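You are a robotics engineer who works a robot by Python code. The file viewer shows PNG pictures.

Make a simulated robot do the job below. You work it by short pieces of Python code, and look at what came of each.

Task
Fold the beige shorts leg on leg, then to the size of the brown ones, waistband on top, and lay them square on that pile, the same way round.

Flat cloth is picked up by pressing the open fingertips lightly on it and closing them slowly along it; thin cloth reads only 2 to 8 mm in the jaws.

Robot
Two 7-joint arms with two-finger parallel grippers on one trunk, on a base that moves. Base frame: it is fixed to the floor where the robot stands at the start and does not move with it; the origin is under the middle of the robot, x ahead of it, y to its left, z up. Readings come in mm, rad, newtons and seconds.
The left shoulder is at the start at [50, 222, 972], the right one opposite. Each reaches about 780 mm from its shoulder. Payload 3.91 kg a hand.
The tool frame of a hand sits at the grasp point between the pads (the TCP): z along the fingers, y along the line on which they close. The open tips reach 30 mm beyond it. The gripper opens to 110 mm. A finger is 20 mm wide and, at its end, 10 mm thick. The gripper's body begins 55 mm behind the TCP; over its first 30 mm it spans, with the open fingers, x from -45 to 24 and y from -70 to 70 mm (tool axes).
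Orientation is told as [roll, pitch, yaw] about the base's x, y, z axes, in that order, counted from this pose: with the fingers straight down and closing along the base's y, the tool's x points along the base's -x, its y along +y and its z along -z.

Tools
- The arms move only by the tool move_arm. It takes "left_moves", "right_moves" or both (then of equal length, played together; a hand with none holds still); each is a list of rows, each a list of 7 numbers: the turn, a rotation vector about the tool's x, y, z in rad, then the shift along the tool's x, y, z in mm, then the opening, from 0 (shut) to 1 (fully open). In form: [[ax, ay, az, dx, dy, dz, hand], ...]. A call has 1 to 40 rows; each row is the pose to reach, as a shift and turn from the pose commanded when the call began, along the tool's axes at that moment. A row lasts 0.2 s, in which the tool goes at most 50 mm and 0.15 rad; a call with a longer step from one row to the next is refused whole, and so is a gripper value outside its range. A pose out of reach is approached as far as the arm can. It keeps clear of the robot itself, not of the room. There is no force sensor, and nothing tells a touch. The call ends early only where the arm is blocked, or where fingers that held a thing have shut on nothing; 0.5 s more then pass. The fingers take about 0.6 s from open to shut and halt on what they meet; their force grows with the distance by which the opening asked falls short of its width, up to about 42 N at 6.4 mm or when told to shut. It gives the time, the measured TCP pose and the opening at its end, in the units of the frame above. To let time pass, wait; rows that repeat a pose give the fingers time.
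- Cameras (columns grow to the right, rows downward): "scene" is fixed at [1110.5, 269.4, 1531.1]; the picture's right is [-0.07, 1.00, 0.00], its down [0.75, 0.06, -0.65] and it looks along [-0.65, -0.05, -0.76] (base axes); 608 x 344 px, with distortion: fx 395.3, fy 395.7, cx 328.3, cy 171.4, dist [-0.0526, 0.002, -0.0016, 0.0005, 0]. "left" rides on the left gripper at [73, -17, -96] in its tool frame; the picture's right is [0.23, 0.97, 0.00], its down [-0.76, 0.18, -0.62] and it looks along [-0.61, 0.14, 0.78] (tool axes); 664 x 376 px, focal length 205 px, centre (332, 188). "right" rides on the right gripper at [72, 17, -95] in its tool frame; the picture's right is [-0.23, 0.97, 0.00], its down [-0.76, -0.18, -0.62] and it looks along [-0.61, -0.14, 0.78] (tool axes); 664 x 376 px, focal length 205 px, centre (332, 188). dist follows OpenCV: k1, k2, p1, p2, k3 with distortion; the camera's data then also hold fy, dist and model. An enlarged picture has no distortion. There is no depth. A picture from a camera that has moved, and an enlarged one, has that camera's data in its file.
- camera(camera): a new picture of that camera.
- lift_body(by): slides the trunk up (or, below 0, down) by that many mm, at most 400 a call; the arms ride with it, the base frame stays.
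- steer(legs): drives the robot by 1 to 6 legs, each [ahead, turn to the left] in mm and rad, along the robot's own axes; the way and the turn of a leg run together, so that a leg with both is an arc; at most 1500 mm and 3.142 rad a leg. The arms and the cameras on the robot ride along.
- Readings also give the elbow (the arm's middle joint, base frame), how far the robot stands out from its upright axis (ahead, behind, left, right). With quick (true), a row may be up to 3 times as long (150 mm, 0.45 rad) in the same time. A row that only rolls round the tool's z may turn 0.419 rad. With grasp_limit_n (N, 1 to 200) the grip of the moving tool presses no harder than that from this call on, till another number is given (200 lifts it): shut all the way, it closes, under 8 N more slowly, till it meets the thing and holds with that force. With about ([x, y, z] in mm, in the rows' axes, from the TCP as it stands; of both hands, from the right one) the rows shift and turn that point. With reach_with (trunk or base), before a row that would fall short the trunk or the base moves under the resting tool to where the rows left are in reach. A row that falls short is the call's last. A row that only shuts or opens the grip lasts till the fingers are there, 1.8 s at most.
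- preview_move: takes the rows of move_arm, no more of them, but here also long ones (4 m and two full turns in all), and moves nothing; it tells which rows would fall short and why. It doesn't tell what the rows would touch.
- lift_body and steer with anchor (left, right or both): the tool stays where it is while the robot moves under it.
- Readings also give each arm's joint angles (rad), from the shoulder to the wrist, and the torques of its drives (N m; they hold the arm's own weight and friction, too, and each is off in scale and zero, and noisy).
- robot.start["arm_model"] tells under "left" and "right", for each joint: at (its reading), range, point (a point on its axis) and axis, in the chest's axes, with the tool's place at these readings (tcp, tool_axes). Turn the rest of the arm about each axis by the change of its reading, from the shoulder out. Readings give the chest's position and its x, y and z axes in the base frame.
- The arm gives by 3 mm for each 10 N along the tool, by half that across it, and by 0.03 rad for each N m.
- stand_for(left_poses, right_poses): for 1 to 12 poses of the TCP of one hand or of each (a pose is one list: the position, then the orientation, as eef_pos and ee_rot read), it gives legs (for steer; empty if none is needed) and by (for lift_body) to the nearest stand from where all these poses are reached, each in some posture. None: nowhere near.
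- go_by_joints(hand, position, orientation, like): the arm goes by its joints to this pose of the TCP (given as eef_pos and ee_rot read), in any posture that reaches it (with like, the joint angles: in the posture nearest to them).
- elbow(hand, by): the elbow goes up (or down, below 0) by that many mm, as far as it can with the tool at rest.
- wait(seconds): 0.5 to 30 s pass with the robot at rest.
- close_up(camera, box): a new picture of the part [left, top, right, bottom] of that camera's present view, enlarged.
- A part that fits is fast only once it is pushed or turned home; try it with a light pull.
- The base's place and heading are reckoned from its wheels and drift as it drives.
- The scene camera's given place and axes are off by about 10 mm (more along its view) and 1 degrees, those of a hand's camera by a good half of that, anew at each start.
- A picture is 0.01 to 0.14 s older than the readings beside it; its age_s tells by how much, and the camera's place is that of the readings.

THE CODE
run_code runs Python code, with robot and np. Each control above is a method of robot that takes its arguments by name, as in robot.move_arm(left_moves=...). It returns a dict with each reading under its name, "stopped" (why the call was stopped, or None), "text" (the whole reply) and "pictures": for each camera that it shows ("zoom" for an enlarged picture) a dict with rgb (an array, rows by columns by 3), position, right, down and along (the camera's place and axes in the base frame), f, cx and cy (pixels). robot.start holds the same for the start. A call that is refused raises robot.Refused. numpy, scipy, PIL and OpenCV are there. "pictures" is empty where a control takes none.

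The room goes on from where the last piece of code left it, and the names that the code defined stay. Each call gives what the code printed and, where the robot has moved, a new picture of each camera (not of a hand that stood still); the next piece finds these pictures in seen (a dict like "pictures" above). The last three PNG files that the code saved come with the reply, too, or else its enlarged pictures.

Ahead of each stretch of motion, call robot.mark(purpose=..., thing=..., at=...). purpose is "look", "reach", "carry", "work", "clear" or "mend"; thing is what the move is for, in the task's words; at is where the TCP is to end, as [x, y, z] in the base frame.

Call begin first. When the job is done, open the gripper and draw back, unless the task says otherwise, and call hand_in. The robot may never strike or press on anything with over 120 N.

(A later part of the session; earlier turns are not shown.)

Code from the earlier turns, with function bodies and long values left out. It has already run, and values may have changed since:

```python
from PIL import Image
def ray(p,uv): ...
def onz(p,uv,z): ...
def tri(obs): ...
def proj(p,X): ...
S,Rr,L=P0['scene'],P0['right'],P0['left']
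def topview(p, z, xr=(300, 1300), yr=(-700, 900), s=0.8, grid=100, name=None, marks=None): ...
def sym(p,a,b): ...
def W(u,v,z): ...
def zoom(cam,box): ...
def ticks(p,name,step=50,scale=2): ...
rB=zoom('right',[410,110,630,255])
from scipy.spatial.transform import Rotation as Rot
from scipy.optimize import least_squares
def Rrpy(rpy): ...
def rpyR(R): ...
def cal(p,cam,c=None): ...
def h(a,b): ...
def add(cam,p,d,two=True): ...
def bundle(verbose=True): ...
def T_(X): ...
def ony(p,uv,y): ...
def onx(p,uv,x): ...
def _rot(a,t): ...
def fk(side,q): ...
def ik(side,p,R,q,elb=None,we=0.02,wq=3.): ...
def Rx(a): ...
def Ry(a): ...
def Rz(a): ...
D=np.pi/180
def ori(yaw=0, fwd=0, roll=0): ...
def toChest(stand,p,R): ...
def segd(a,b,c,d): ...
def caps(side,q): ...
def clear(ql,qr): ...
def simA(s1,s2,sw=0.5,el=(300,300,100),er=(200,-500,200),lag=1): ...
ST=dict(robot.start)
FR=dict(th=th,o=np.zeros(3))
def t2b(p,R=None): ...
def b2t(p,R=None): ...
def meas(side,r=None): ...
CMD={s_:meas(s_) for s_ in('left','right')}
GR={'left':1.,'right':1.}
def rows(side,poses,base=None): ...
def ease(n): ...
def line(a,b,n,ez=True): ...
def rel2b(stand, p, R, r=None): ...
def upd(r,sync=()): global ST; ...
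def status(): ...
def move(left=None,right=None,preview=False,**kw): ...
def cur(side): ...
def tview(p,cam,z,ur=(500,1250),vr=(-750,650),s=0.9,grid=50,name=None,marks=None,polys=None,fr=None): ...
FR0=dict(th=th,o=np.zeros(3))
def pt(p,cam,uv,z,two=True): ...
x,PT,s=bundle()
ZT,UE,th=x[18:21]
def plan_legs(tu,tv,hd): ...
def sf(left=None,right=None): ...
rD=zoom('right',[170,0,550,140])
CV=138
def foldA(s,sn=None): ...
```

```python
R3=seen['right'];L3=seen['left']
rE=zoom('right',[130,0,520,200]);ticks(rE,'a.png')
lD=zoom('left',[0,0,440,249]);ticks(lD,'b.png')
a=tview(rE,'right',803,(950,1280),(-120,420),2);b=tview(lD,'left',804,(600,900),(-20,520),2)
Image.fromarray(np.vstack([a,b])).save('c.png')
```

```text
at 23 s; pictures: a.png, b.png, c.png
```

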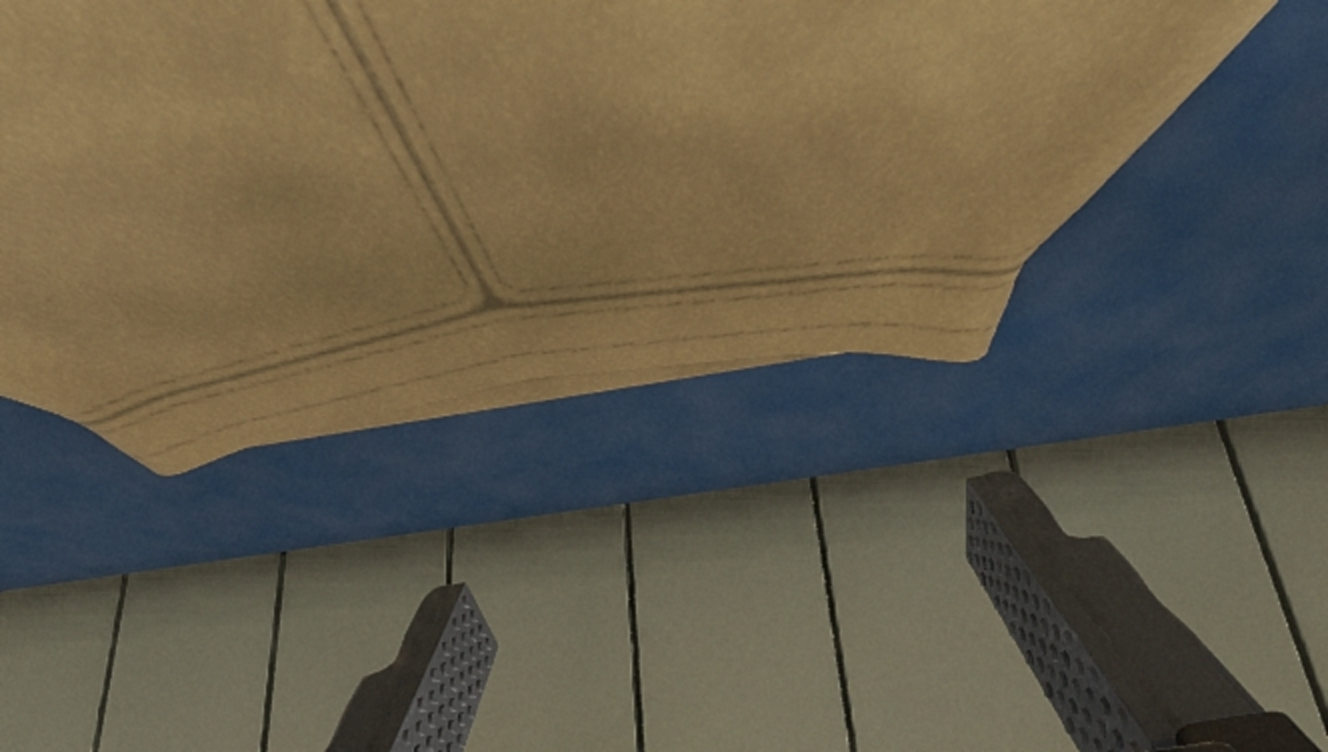

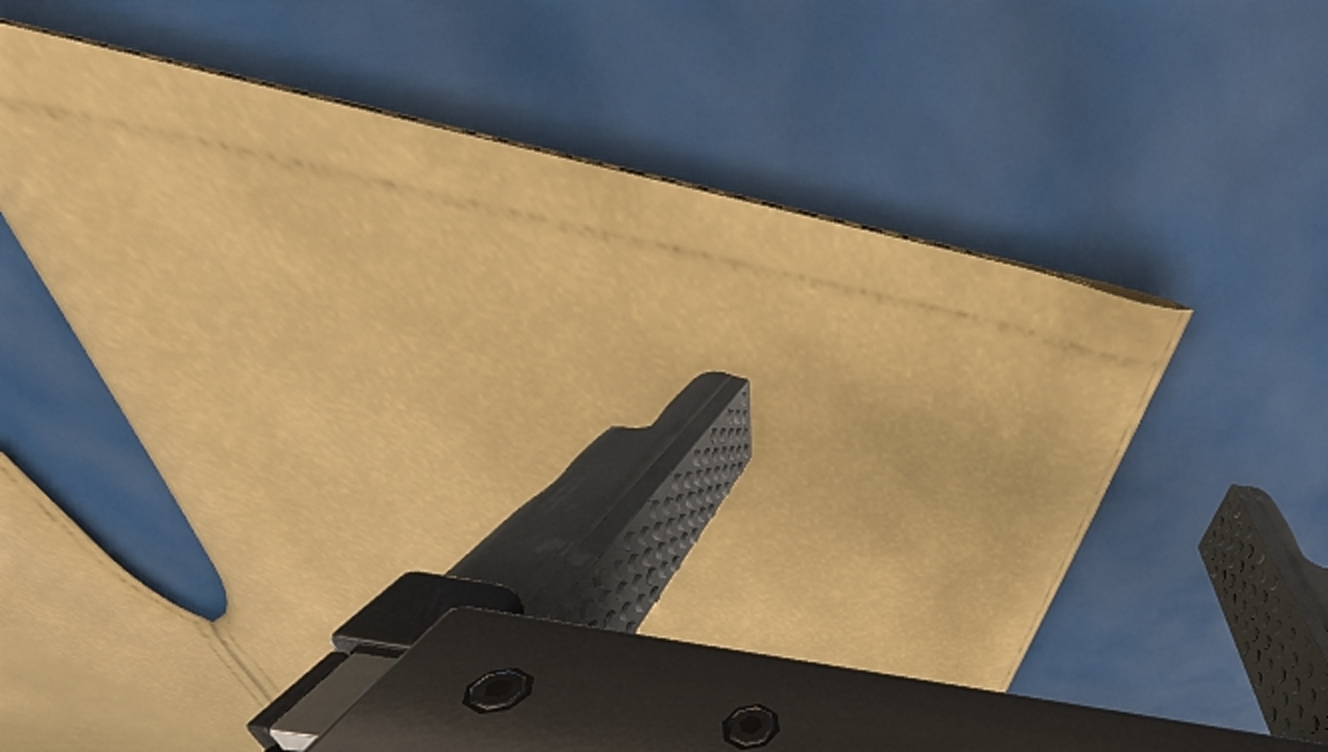

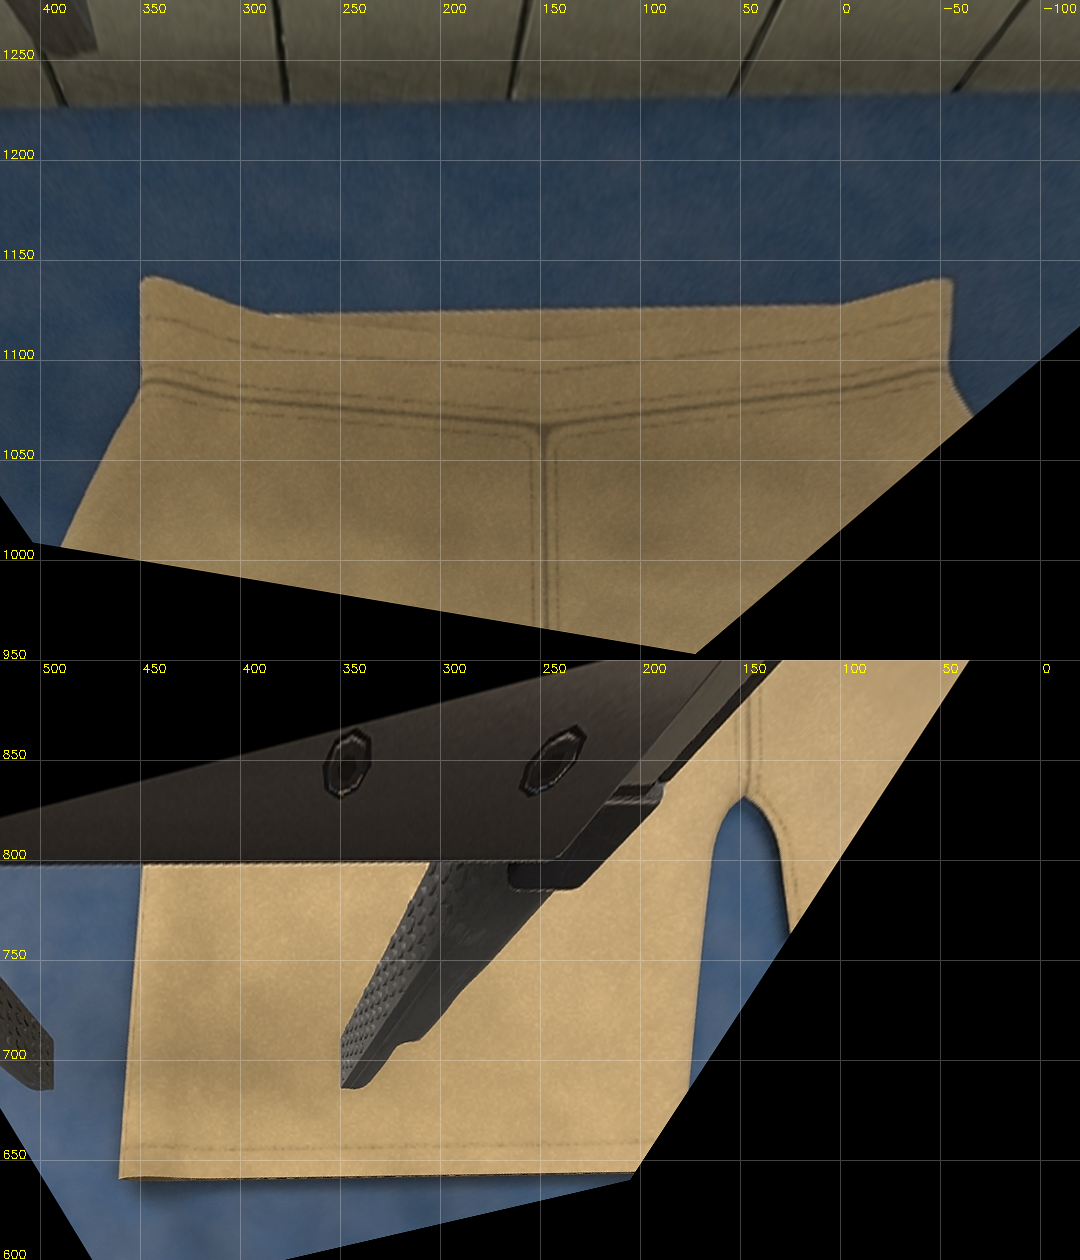

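```python
def fitframe(pairs,extra_th=None):
    # pairs: (point in base/odometry frame, point in table frame)
    def res(x):
        r=[]
        for Xb,Xt in pairs: r+=list((Rz(x[2])@np.asarray(Xt,float)+[x[0],x[1],0]-Xb)[:2])
        if extra_th is not None: r.append((x[2]-extra_th)*400)
        return r
    s=least_squares(res,[0,0,th]);return dict(th=s.x[2],o=np.array([s.x[0],s.x[1],0])),s.fun
TP={n:Rz(-FR0['th'])@X for n,X in PT.items()}
cl=cal(lD,'left');cr=cal(rE,'right')
a,b=onz(cr,h(0,590),ZT),onz(cr,h(1328,405),ZT);d=b-a;t1=np.arctan2(d[1],d[0])-np.pi/2
a,b=onz(cl,h(0,22),803),onz(cl,h(900,238),803);d=b-a;t2=np.arctan2(d[1],d[0])-np.pi/2
print(t1,t2,th)
FRn,f=fitframe([(onz(cl,h(1193,311),805),TP['hemLO']),(onz(cl,h(214,621),803.3),TP['crotch'])],(t1+t2)/2);print(FRn,f)
FR.update(FRn)
print('hemLO',pt(lD,'left',(1193,311),805),'side',pt(lD,'left',(1110,490),805),pt(lD,'left',(1007,692),805))
X,e=tri([(cal(rD,'right'),h(455,260)),(cr,h(88,427))]);print('waistR low',b2t(X),e)
X,e=tri([(cal(rD,'right'),h(494,317)),(cr,h(160,474))]);print('waistR top',b2t(X),e)
for z in (803,808,813):
    print(z,'wL low',pt(rE,'right',(1020,268),z).round(),'wL top',pt(rE,'right',(986,354),z).round(),'wR low',pt(rE,'right',(88,427),z).round(),'wR top',pt(rE,'right',(157,473),z).round(),'centre',pt(rE,'right',(490,303),z).round(),'edge',pt(rE,'right',(560,398),z).round())
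print('far edge',pt(rE,'right',(0,590),ZT),pt(rE,'right',(1328,405),ZT))
# first picture of the waist corner, taken before driving
o,dv=ray(cal(rB,'right'),h(932,636));o=Rz(-th)@o;dv=Rz(-th)@dv
for z in (803,808,813): print(z,(o+dv*(z-o[2])/dv[2]).round())
status()
```

```text
0.2860947756644383 0.2875701889945097 0.27240218249736237
{'th': np.float64(0.28562451280364815), 'o': array([-7.309, -4.323,  0.   ])} [-1.333  0.519  1.333 -0.519 -0.483]
hemLO [654.801 454.116 805.   ] side [709.756 450.648 805.   ] [810.066 440.702 805.   ]
waistR low [1101.352  -62.207  805.234] [0.9, 0.9]
waistR top [1138.901  -61.576  807.53 ] [0.6, 0.6]
803 wL low [1102.  337.  803.] wL top [1151.  337.  803.] wR low [1105.  -66.  803.] wR top [1145.  -69.  803.] centre [1075.  135.  803.] edge [1136.  143.  803.]
808 wL low [1096.  334.  808.] wL top [1144.  334.  808.] wR low [1099.  -59.  808.] wR top [1138.  -62.  808.] centre [1070.  137.  808.] edge [1129.  145.  808.]
813 wL low [1091.  331.  813.] wL top [1137.  332.  813.] wR low [1094.  -52.  813.] wR top [1131.  -55.  813.] centre [1065.  139.  813.] edge [1123.  147.  813.]
far edge [1247.641 -282.774  799.082] [1247.25   546.937  799.082]
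803 [1111.  342.  803.]
808 [1101.  337.  808.]
813 [1091.  332.  813.]
left tab [691.1 411.6 870.3] err [0. 0. 0.] rot 0.0 grip 110.0 q [ 2.06  0.44 -1.86  1.5   2.02 -1.54  0.2 ] elb [ 405.  456. 1060.]
right tab [998.8 212.7 971.6] err [0. 0. 0.] rot 0.0 grip 110.0 q [ 2.37  0.5  -2.16  1.41 -1.48  1.52 -1.73] elb [ 846.  -71. 1117.]
base [426.1   9.8   0. ] 44.3 chest z 933.8 t 23.1
at 23 s; pictures: none, as the robot has not moved
```

```python
def TPose(p,R,g): return t2b(np.array(p,float),R)+(g,)
def tcur(side): return b2t(*CMD[side])+(GR[side],)
def B(ps): return [TPose(*p) for p in ps]
def tipdrop(R,gap=0):
    # how far the lowest fingertip corner is under the TCP
    return max(-(R@[a*9.4,b*(gap/2+c),30])[2] for a in(-1,1) for b in(-1,1) for c in(0,8))
def bez(a,ctrl,b,n,gt=0.6,rt=0.8):
    P=[np.array(a[0],float)]+[np.array(c,float) for c in ctrl]+[np.array(b[0],float)];out=[]
    rv=Rot.from_matrix(a[1].T@b[1]).as_rotvec()
    for t in ease(n):
        Q=P
        while len(Q)>1: Q=[Q[i]*(1-t)+Q[i+1]*t for i in range(len(Q)-1)]
        out.append((Q[0],a[1]@Rot.from_rotvec(rv*min(1,t/rt)).as_matrix(),a[2]+(b[2]-a[2])*min(1,t/gt)))
    return out
RL0=ori();RR0=Rz(10*D)@ori(0,36)
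g0=46/110
gl=(np.array([686,434.,801+tipdrop(RL0)]),RL0,g0);gr=(np.array([1105,316.5,801+tipdrop(RR0)]),RR0,g0)
pl=bez(tcur('left'),[gl[0]+[0,0,35],gl[0]+[0,0,20]],gl,10);pr=bez(tcur('right'),[gr[0]+[-20,-10,70],gr[0]+[0,0,30]],gr,10)
print(move(B(pl),B(pr),preview=True))
robot.mark(purpose='reach',thing='beige shorts',at=[float(a) for a in t2b(gr[0])])
tq0={s_:np.array(ST[s_+'_joint torques']) for s_ in CMD}
r=move(B(pl),B(pr));status()
for s_ in CMD: print(ST[s_+'_joint torques'])
```

```text
every row is in reach
left tab [686.1 434.2 832.9] err [0.1 0.2 1.9] rot 0.006 grip 46.0 q [ 1.99  0.49 -1.89  1.51  1.95 -1.48  0.17] elb [ 399.  467. 1039.]
right tab [1104.7  317.3  833.2] err [-0.5  0.7  2.4] rot 0.006 grip 46.0 q [ 1.85  0.24 -2.14  0.71 -1.58  1.14 -2.02] elb [ 858.   44. 1005.]
base [426.3  10.    0. ] 44.3 chest z 934.0 t 25.6
[10.94, -0.04, 5.07, -1.6, 0.03, 0.0, 0.04]
[14.44, -0.37, 2.53, -3.17, -0.08, -0.16, -0.03]
at 26 s; pictures: scene, right, left
```

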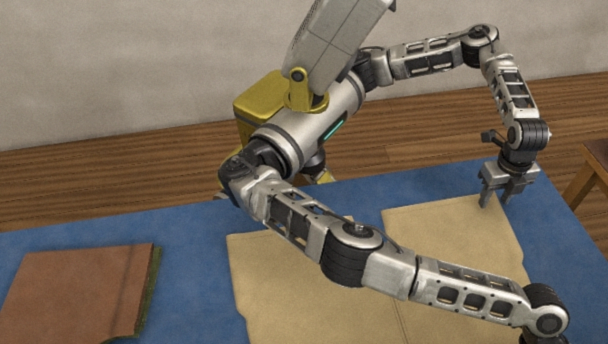

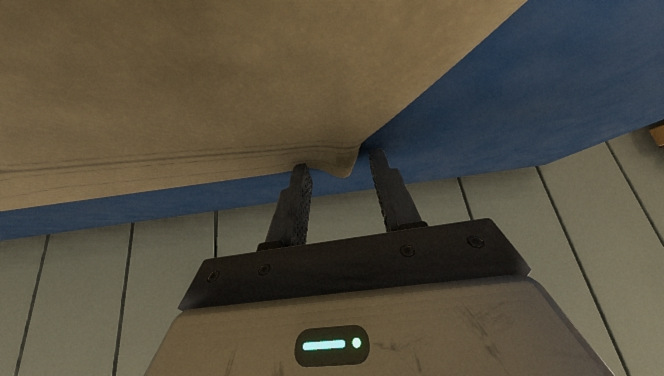

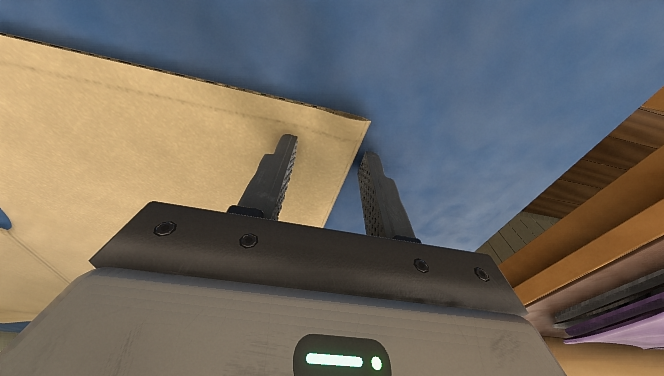

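```python
a=zoom('left',[240,90,420,192]);b=zoom('right',[260,110,420,201]);c=zoom('scene',[455,165,545,216])
ticks(a,'a.png');ticks(b,'b.png');ticks(c,'c.png')
```

```text
at 26 s; pictures: a.png, b.png, c.png
```

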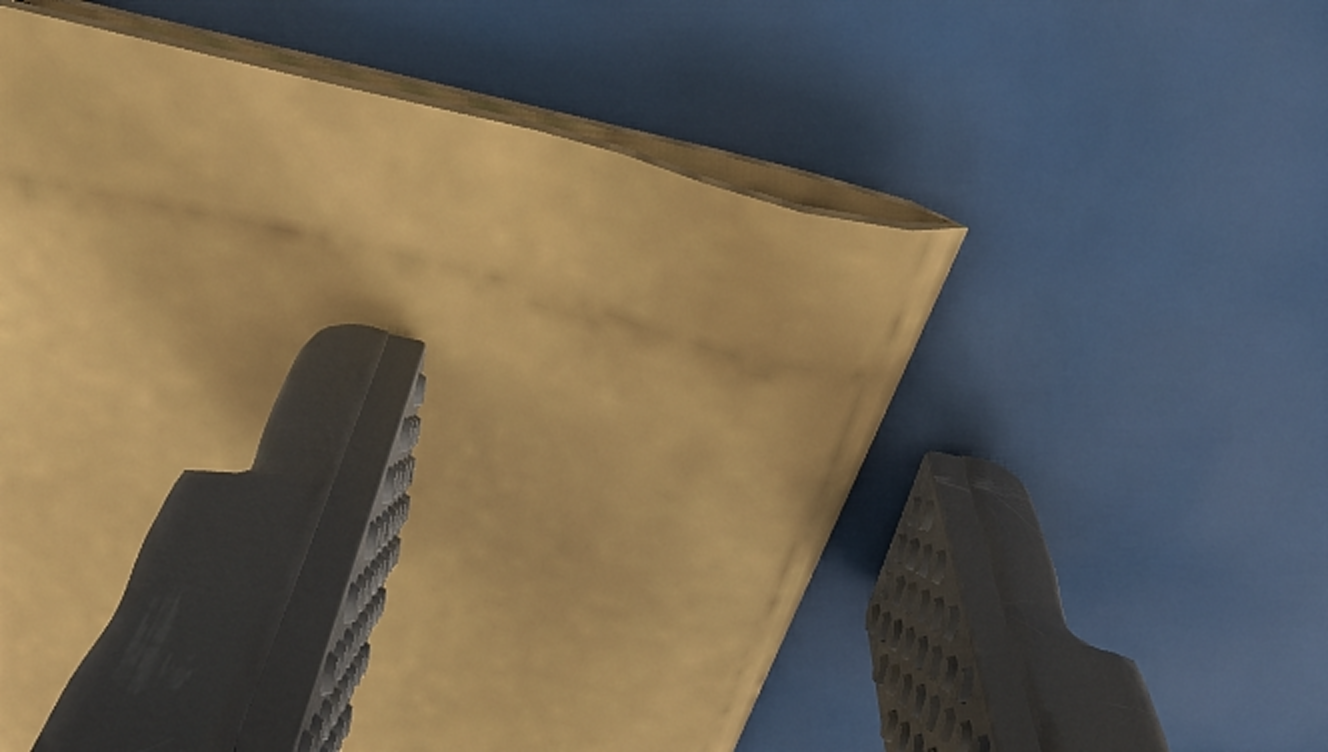

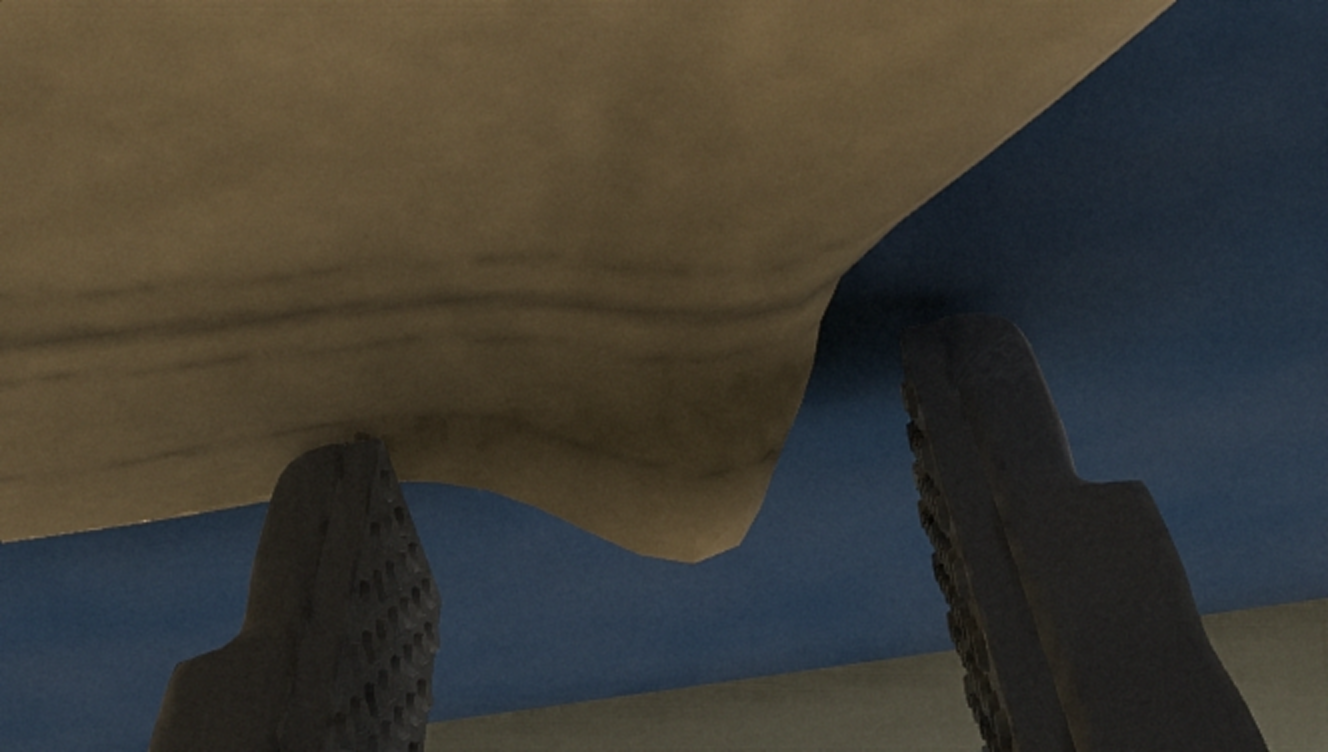

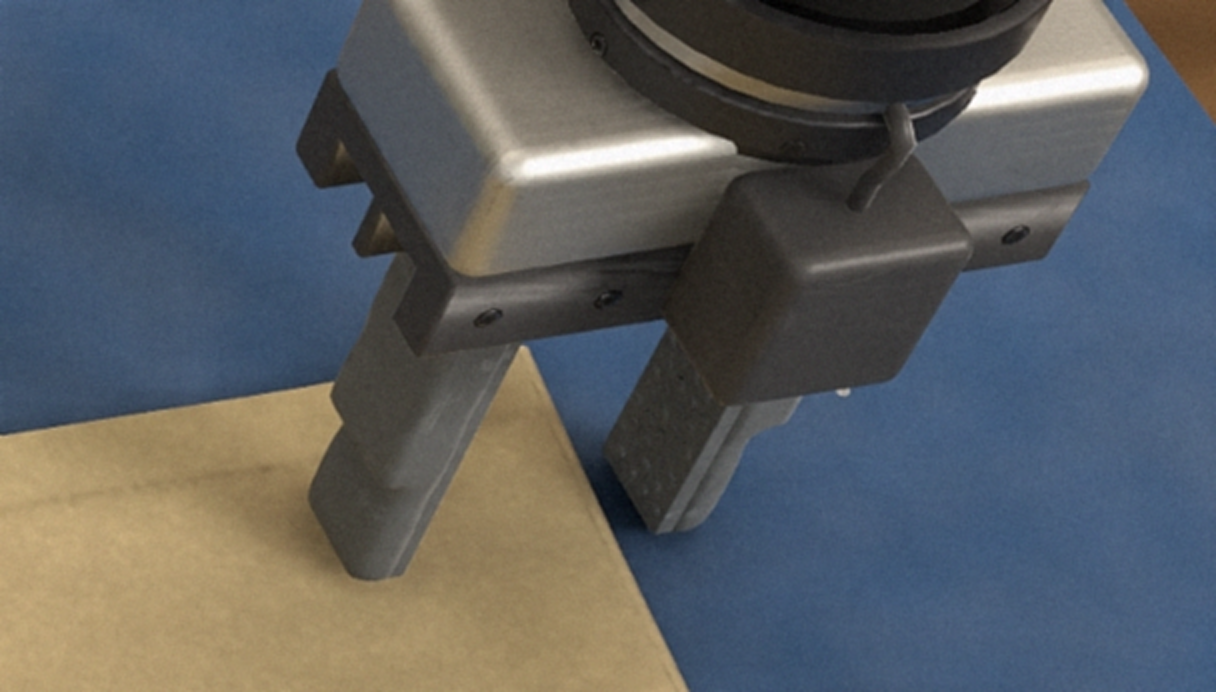

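```python
def pinch(side,sign,gaps,dz=-1.,frac=1.):
    p,R,g=tcur(side);w0=g*110;out=[]
    for w in gaps:
        out.append((p+sign*frac*R[:,1]*(w0-max(w,6))/2+[0,0,dz],R,w/110))
    return out
gaps=[41,35,29,23,17,12,0,0,0]
robot.mark(purpose='reach',thing='beige shorts',at=[float(a) for a in t2b(pinch('right',-1,gaps)[-1][0])])
r=move(B(pinch('left',-1,gaps)),B(pinch('right',-1,gaps)));status()
a=zoom('left',[240,90,420,192]);b=zoom('right',[260,110,420,201]);c=zoom('scene',[445,165,535,216])
ticks(a,'a.png');ticks(b,'b.png');ticks(c,'c.png')
```

```text
left tab [686.3 414.6 832.9] err [0.1 0.7 2.9] rot 0.005 grip 4.2 q [ 2.01  0.47 -1.9   1.57  1.96 -1.46  0.24] elb [ 402.  464. 1045.]
right tab [1107.3  298.9  833.4] err [-1.7  1.7  3.6] rot 0.007 grip 3.5 q [ 1.89  0.32 -2.16  0.84 -1.6   1.12 -1.98] elb [ 869.   22. 1014.]
base [426.3  10.    0. ] 44.3 chest z 934.9 t 27.5
at 28 s; pictures: scene, right, left, a.png, b.png, c.png
```

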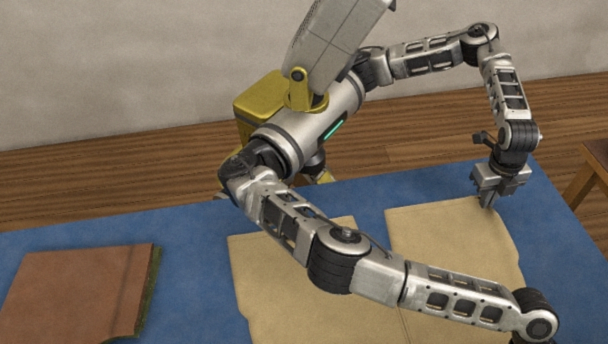

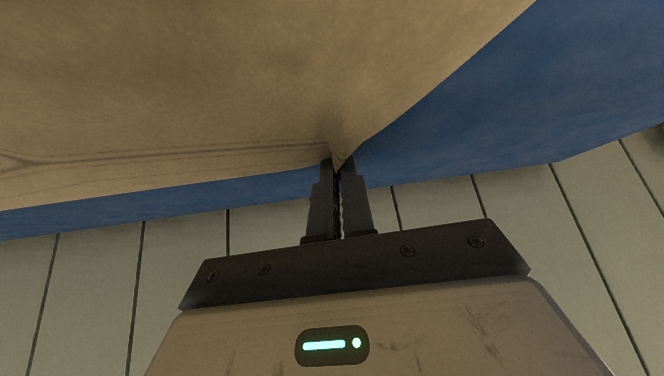

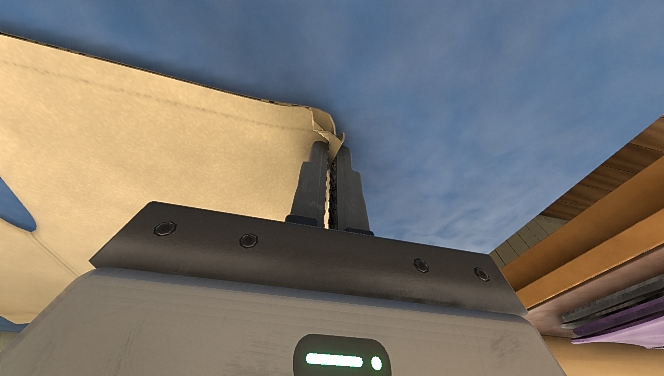

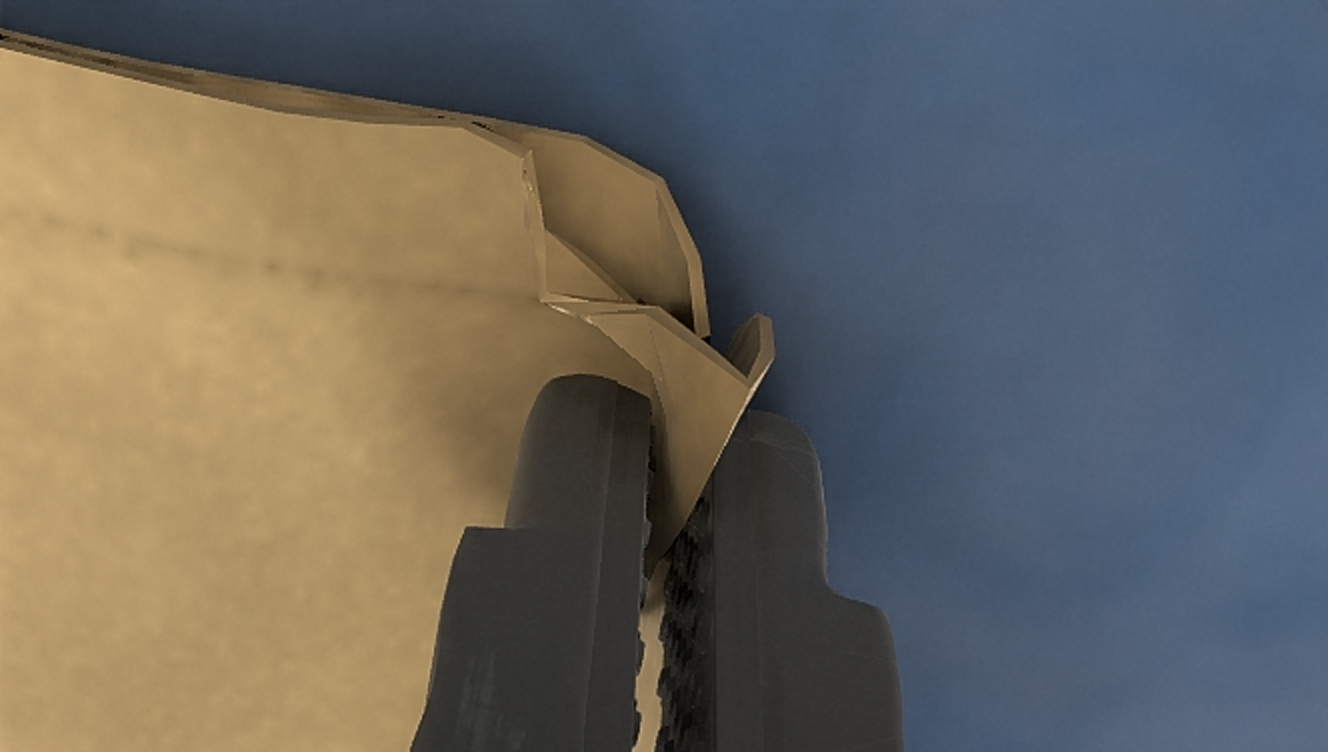

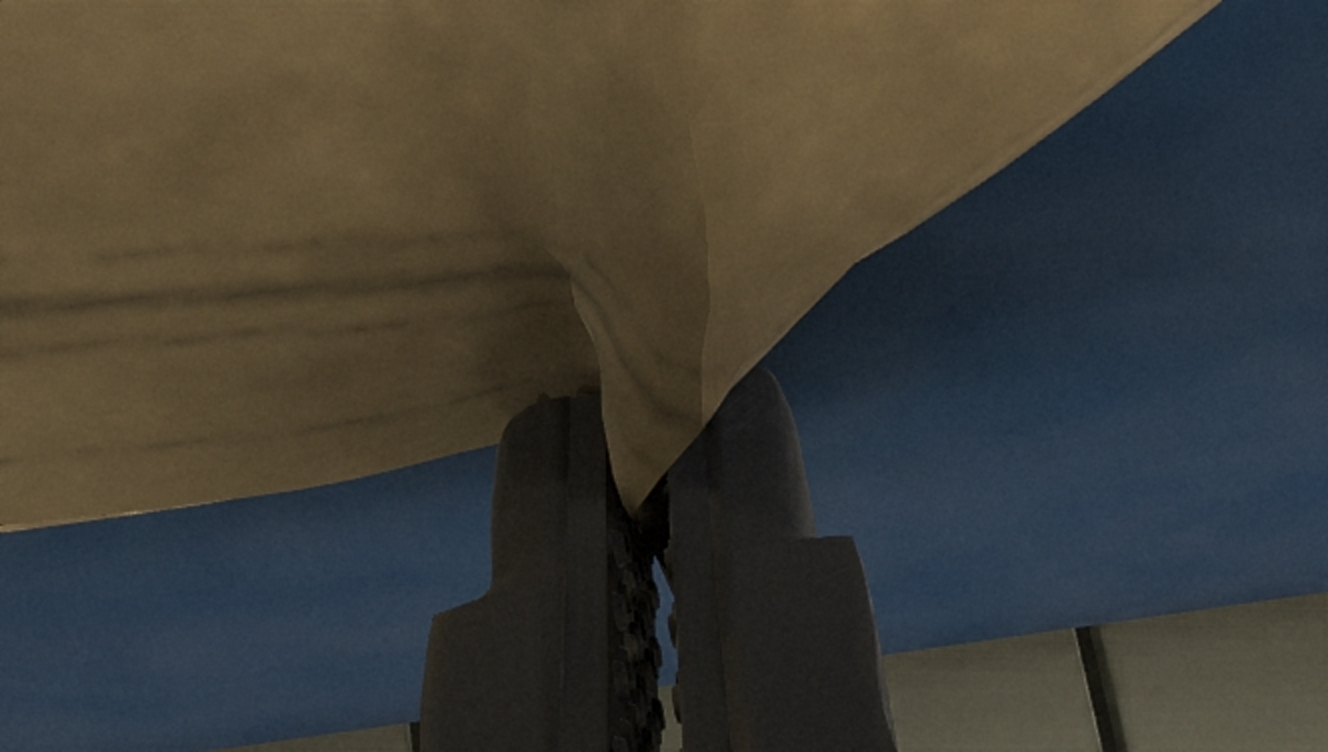

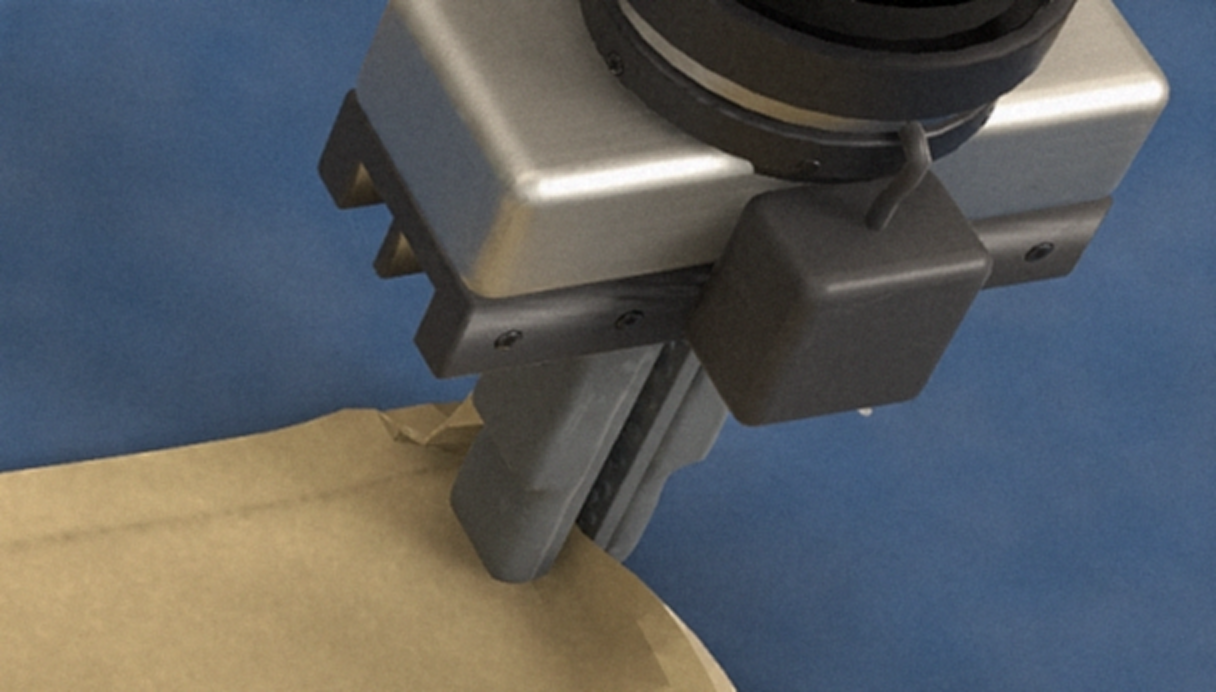

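```python
S4=robot.camera(camera='scene')['pictures']['scene']
a=tview(S4,'scene',804,(600,920),(-260,520),1.5);b=tview(S,'scene',804,(600,920),(-260,520),1.5)
Image.fromarray(np.vstack([a,b])).save('a.png')
R4=robot.camera(camera='right')['pictures']['right']
tview(R4,'right',803,(950,1280),(-120,420),2,name='b.png');
```

```text
at 28 s; pictures: a.png, b.png
```

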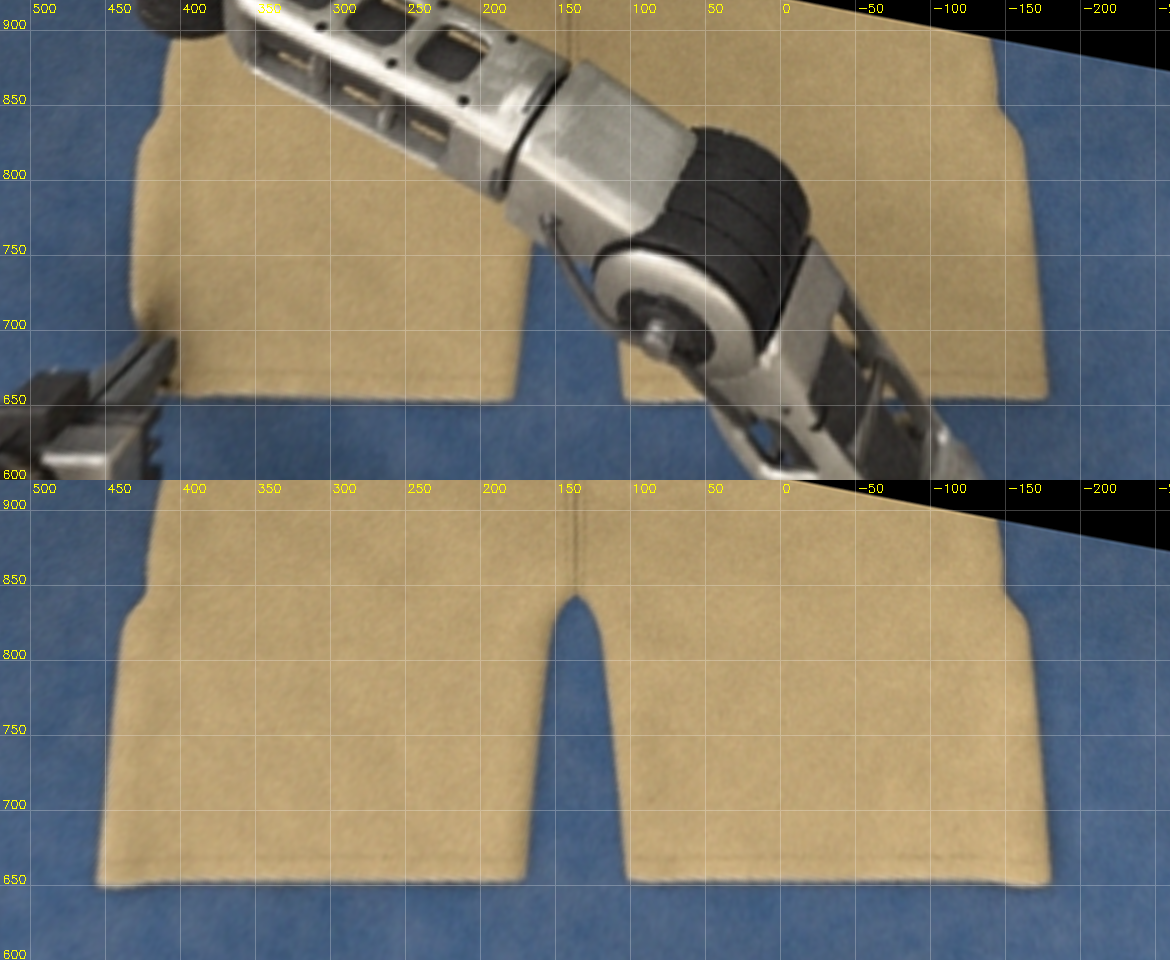

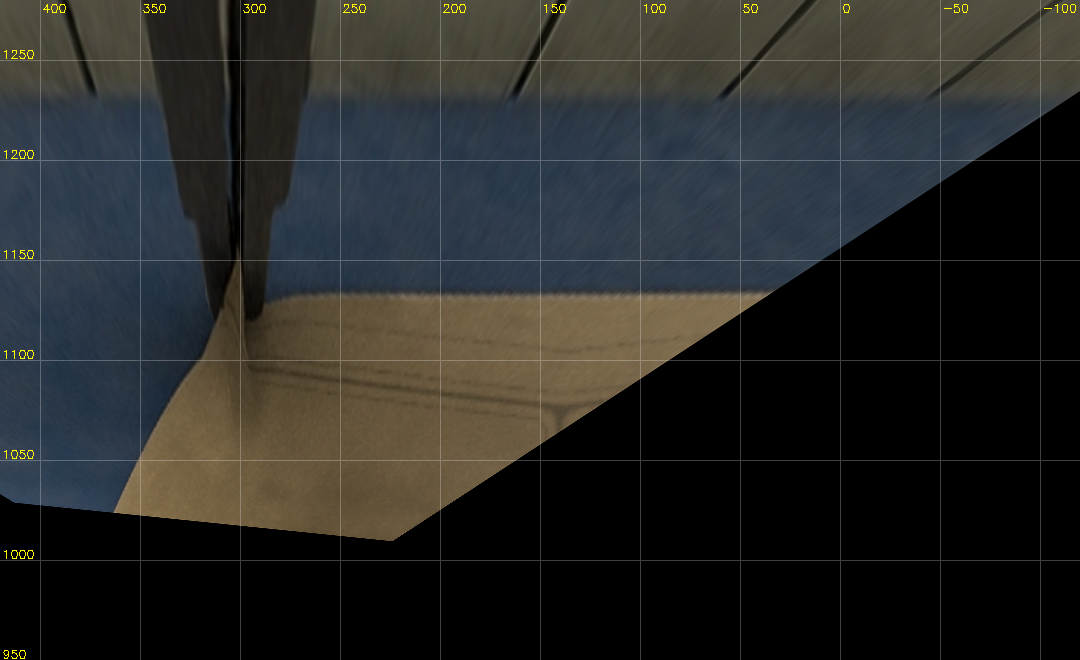

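```python
CV=140
def tipTCP(tip,R): return np.array(tip,float)-30*R[:,2]
p,R,_=tcur('left');tipL0=b2t(meas('left')[0])+30*R[:,2]
p,R,_=tcur('right');tipR0=b2t(meas('right')[0])+30*R[:,2];print(tipL0,tipR0)
tipL1=np.array([685,-130,817.]);tipR1=np.array([tipR0[0],-14,821.])
def arcp(a,b,s,hz):
    c=(1-np.cos(np.pi*s))/2;return a+(b-a)*c+[0,0,hz*np.sin(np.pi*s)]
def nearA(s,roll=15):
    R=ori(0,16*np.sin(np.pi*s),roll*s**2);return tipTCP(arcp(tipL0,tipL1,s,185),R),R
def farA(s):
    R=Rx(20*s*D)@Rz((10-14*s)*D)@ori(0,36+10*np.sin(np.pi*s)**2);return tipTCP(arcp(tipR0,tipR1,s,108),R),R
def foldA(s,sn=None): return nearA(s if sn is None else sn),farA(s)
def simA(s1,s2,sw=0.5,el=(300,300,100),er=(200,-500,200),lag=1):
    ql=np.array(ST['left_joint angles']);qr=np.array(ST['right_joint angles'])
    seq=[(s1,s) for s in np.linspace(0,sw,4)]+[(tuple(np.array(s1)+(np.array(s2)-s1)*k),sw) for k in(.33,.66,1)]+[(s2,s) for s in np.linspace(sw,1,7)[1:]]
    pl_=[];pr_=[]
    for n,(stand,s) in enumerate(seq):
        (pl,Rl),(pr,Rr_)=foldA(s,s if s<0.6 else 0.6+(s-0.6)*lag)
        a=toChest(stand,pl,Rl);b=toChest(stand,pr,Rr_)
        pl_.append(rel2b(stand,pl,Rl)+(0,));pr_.append(rel2b(stand,pr,Rr_)+(0,))
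        for it in range(2):
            ql,e1,r1=ik('left',*a,ql,elb=np.array(el),wq=1);qr,e2,r2=ik('right',*b,qr,elb=np.array(er),wq=1)
        print(f'{stand[2]:.0f} {s:.2f} errs {e1:.0f} {e2:.0f}',ql.round(1),qr.round(1),clear(ql,qr),pl.round(),pr.round())
    print(move(pl_,pr_,preview=True))
S1=(426.3,10,44.3,934.9)
simA(S1,(426.3,10,0,934.9),0.55,el=(300,300,200),er=(200,-600,100))
```

```text
[686.343 414.64  802.9  ] [1124.666  302.007  809.129]
44 0.00 errs 0 0 [ 2.3  0.3 -2.3  1.6  2.3 -1.2  0.1] [ 1.8  0.4 -1.8  0.9 -1.9  1.3 -2. ] (213, 'Lfo', 'chest') [686. 415. 833.] [1107.  299.  833.]
44 0.18 errs 0 0 [ 2.3  0.5 -2.   1.7  2.2 -1.4  0.3] [ 1.9  0.5 -1.8  1.  -1.9  1.3 -1.9] (219, 'Lfo', 'chest') [682. 370. 934.] [1106.  273.  892.]
44 0.37 errs 0 0 [ 2.2  0.3 -1.4  1.7  2.1 -1.6  0.7] [ 2.   0.8 -1.8  1.4 -2.   1.4 -1.8] (167, 'Lcam', 'chest') [ 678.  252. 1005.] [1104.  204.  932.]
44 0.55 errs 0 0 [ 2.3 -0.1 -1.3  1.6  2.1 -1.7  1. ] [ 2.1  1.  -1.8  1.7 -2.   1.4 -1.7] (97, 'Lcam', 'chest') [ 677.   97. 1023.] [1103.  114.  943.]
30 0.55 errs 0 0 [ 2.3  0.1 -1.2  1.8  2.1 -1.8  1.3] [ 2.   0.6 -1.7  1.4 -2.   1.3 -1.8] (103, 'Lcam', 'chest') [ 677.   97. 1023.] [1103.  114.  943.]
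15 0.55 errs 0 0 [ 2.2  0.3 -1.2  1.9  2.1 -1.9  1.5] [ 1.9  0.2 -1.7  1.  -1.9  1.2 -1.9] (103, 'Lcam', 'chest') [ 677.   97. 1023.] [1103.  114.  943.]
0 0.55 errs 0 4 [ 2.2  0.5 -1.2  2.   2.2 -2.   1.7] [ 1.8 -0.4 -1.6  0.3 -1.8  1.  -2.3] (95, 'Lbody', 'Rup') [ 677.   97. 1023.] [1103.  114.  943.]
0 0.62 errs 0 0 [ 2.2  0.2 -1.2  1.9  2.2 -1.9  1.8] [ 1.9 -0.2 -1.7  0.6 -1.7  1.  -2.2] (79, 'Lbody', 'Rup') [ 678.   35. 1012.] [1104.   78.  938.]
0 0.70 errs 0 0 [ 2.3  0.1 -1.3  1.8  2.1 -1.8  1.8] [ 1.9 -0.1 -1.7  0.7 -1.7  1.  -2.2] (47, 'Lbody', 'Rup') [679. -21. 993.] [1104.   46.  927.]
0 0.78 errs 0 0 [ 2.3 -0.1 -1.4  1.6  2.2 -1.8  1.8] [ 1.9  0.  -1.7  0.8 -1.6  1.  -2.2] (9, 'Lbody', 'Rup') [680. -69. 965.] [1105.   18.  912.]
0 0.85 errs 0 0 [ 2.3 -0.2 -1.5  1.5  2.2 -1.7  1.7] [ 1.8  0.1 -1.7  0.9 -1.6  1.  -2.2] (-24, 'Lbody', 'Rup') [ 681. -106.  929.] [1106.   -3.  892.]
0 0.93 errs 0 0 [ 2.2 -0.3 -1.6  1.4  2.2 -1.7  1.7] [ 1.8  0.1 -1.7  0.9 -1.6  1.  -2.2] (-31, 'Lbody', 'Rup') [ 683. -129.  889.] [1107.  -16.  869.]
0 1.00 errs 5 0 [ 2.  -0.4 -1.6  1.4  2.  -1.7  1.8] [ 1.8  0.2 -1.8  0.9 -1.6  0.9 -2.1] (-26, 'Lwr', 'Rup') [ 685. -138.  846.] [1107.  -21.  844.]
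left hand would fall short: row 5, 6, 7, 8, 12, 13 (row 5: the arm would meet the robot's body; short by 31.0 mm and 0.122 rad; another posture of the arm reaches the last pose; with reach_with the robot looks for a place from which the rows are in reach)
right hand would fall short: row 7 (row 7: the arm would meet the other arm; short by 24.0 mm and 0.035 rad; another posture of the arm reaches the last pose; with reach_with the robot looks for a place from which the rows are in reach)
at 28 s; pictures: scene
```

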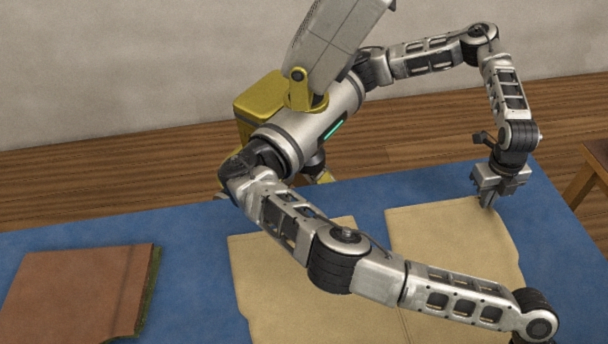

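```python
def mk(hz,fw,rl,du=0,hzf=100):
    def nearA(s,roll=10):
        b=np.sin(np.pi*s);R=ori(0,fw*b,rl*b+roll*s**3);return tipTCP(arcp(tipL0,tipL1,s,hz)+[du*b,0,0],R),R
    def farA(s):
        R=Rx(20*s*D)@Rz((10-14*s)*D)@ori(0,36+10*np.sin(np.pi*s)**2);return tipTCP(arcp(tipR0,tipR1,s,hzf),R),R
    return nearA,farA
def pv(nA,fA,sw,h2,send=0.8):
    pl_=[];pr_=[]
    seq=[(44.3,s,s) for s in np.linspace(0,sw,5)[1:]]+[(hh,sw,sw) for hh in np.linspace(44.3,h2,6)[1:]]+[(h2,sw+(send-sw)*k,sw+(1-sw)*k) for k in np.linspace(0,1,6)[1:]]
    for hh,sn,s in seq:
        stand=(426.3,10,hh,934.9);pl_.append(rel2b(stand,*nA(sn))+(0,));pr_.append(rel2b(stand,*fA(s))+(0,))
    return move(pl_,pr_,preview=True)[:330]
for hz,fw,rl,du,sw,h2 in [(170,0,0,0,.55,0),(170,0,-12,0,.55,0),(170,0,-12,10,.58,3),(150,0,0,10,.58,3),(170,5,-15,15,.58,3),(140,5,-5,10,.58,3)]:
    print((hz,fw,rl,du,sw,h2),pv(*mk(hz,fw,rl,du),sw,h2))
```

```text
(170, 0, 0, 0, 0.55, 0) every row is in reach
(170, 0, -12, 0, 0.55, 0) every row is in reach
(170, 0, -12, 10, 0.58, 3) every row is in reach
(150, 0, 0, 10, 0.58, 3) every row is in reach
(170, 5, -15, 15, 0.58, 3) every row is in reach
(140, 5, -5, 10, 0.58, 3) every row is in reach
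at 28 s; pictures: scene
```

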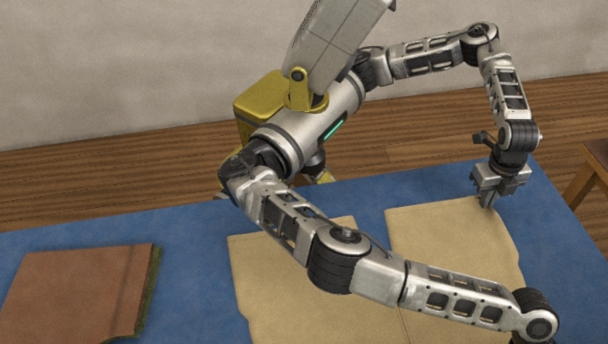

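```python
for prm in [(195,0,-8,8,.58,0),(185,3,-8,0,.58,-2)]: print(prm,pv(*mk(*prm[:4]),*prm[4:]))
nA,fA=mk(180,0,-8,8,108);SW=0.58
ss=SW*ease(14)
pl=[nA(s)+(0,) for s in ss];pr=[fA(s)+(0,) for s in ss]
print(move(B(pl),B(pr),preview=True))
robot.mark(purpose='work',thing='beige shorts',at=[float(a) for a in t2b(pl[-1][0])])
r=move(B(pl),B(pr));status()
```

```text
(195, 0, -8, 8, 0.58, 0) left hand would fall short: row 10, 11, 12, 13, 14 (row 10: the arm would meet the robot's body; short by 9.0 mm and 0.0 rad; another posture of the arm reaches the last pose; with reach_with the robot looks for a place from which the rows are in reach)
(185, 3, -8, 0, 0.58, -2) left hand would fall short: row 7, 8, 9, 10, 11 (row 7: the arm would meet the robot's body; short by 21.0 mm and 0.07 rad; another posture of the arm reaches the last pose; with reach_with the robot looks for a place from which the rows are in reach)
every row is in reach
left tab [ 693.1   77.6 1015.6] err [-0.2 -0.1 -0.3] rot 0.005 grip 3.2 q [ 2.45 -0.14 -1.51  1.34  2.51 -1.61  0.78] elb [ 482.  288. 1158.]
right tab [1103.1   99.2  942.2] err [-0.1 -0.6  0.6] rot 0.003 grip 3.2 q [ 2.36  1.03 -2.16  1.68 -1.93  1.28 -1.69] elb [ 877. -204. 1043.]
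base [426.3   9.9   0. ] 44.3 chest z 933.2 t 31.4
at 31 s; pictures: scene, right, left
```

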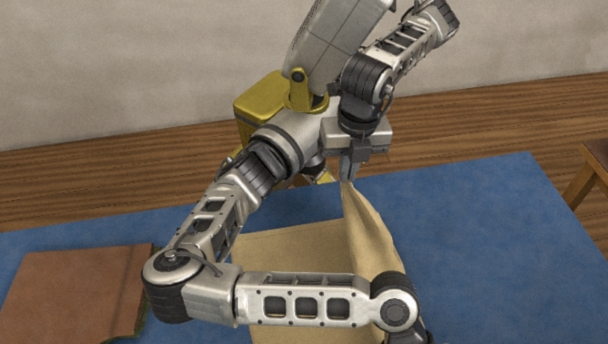

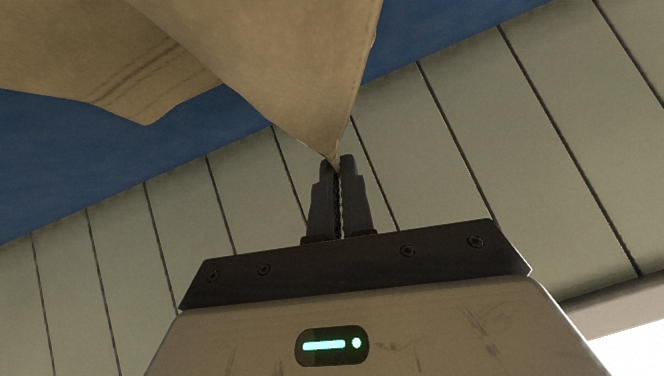

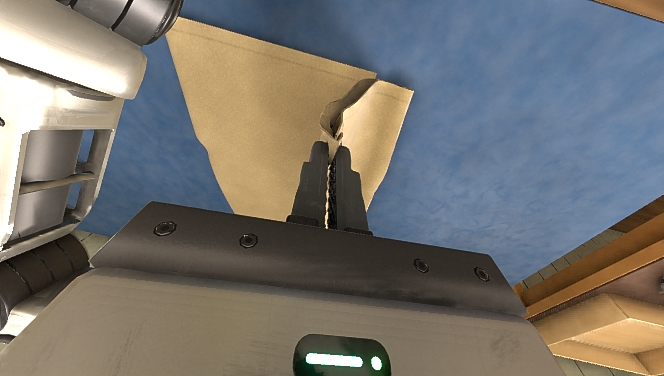

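```python
a=zoom('left',[150,0,470,181]);ticks(a,'a.png');b=zoom('scene',[220,150,450,344]);ticks(b,'b.png')
def pv2(h2,send=0.8):
    pl_=[];pr_=[]
    seq=[(hh,SW,SW) for hh in np.linspace(44.3,h2,10)[1:]]+[(h2,SW+(send-SW)*k,SW+(1-SW)*k) for k in np.linspace(0,1,8)[1:]]
    for hh,sn,s in seq:
        stand=(426.3,10,hh,ST['chest position'][2]);pl_.append(rel2b(stand,*nA(sn))+(0,));pr_.append(rel2b(stand,*fA(s))+(0,))
    return move(pl_,pr_,preview=True)[:400]
for h2,se in[(4,.8),(0,.8),(0,.85),(0,.9),(0,1),(-3,.85),(-3,1)]: print(h2,se,pv2(h2,se))
```

```text
4 0.8 every row is in reach
0 0.8 every row is in reach
0 0.85 every row is in reach
0 0.9 every row is in reach
0 1 left hand would fall short: row 15, 16 (row 15: the arm would meet the other arm; short by 23.0 mm and 0.035 rad; another posture of the arm reaches the last pose; with reach_with the robot looks for a place from which the rows are in reach)
-3 0.85 right hand would fall short: row 9 (row 9: joint 2 at its end (1 is at the shoulder); short by 18.0 mm and 0.017 rad; another posture of the arm reaches the last pose; with reach_with the robot looks for a place from which the rows are in reach)
-3 1 left hand would fall short: row 14, 15, 16 (row 14: the arm would meet the other arm; short by 4.0 mm and 0.0 rad; another posture of the arm reaches the last pose; with reach_with the robot looks for a place from which the rows are in reach)
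right hand would fall short: row 9 (row 9: joint 2 at its end (1 is at the shoulder); short by 18.0 mm and 0.017 rad; another posture of the arm reaches the
at 31 s; pictures: scene, a.png, b.png
```

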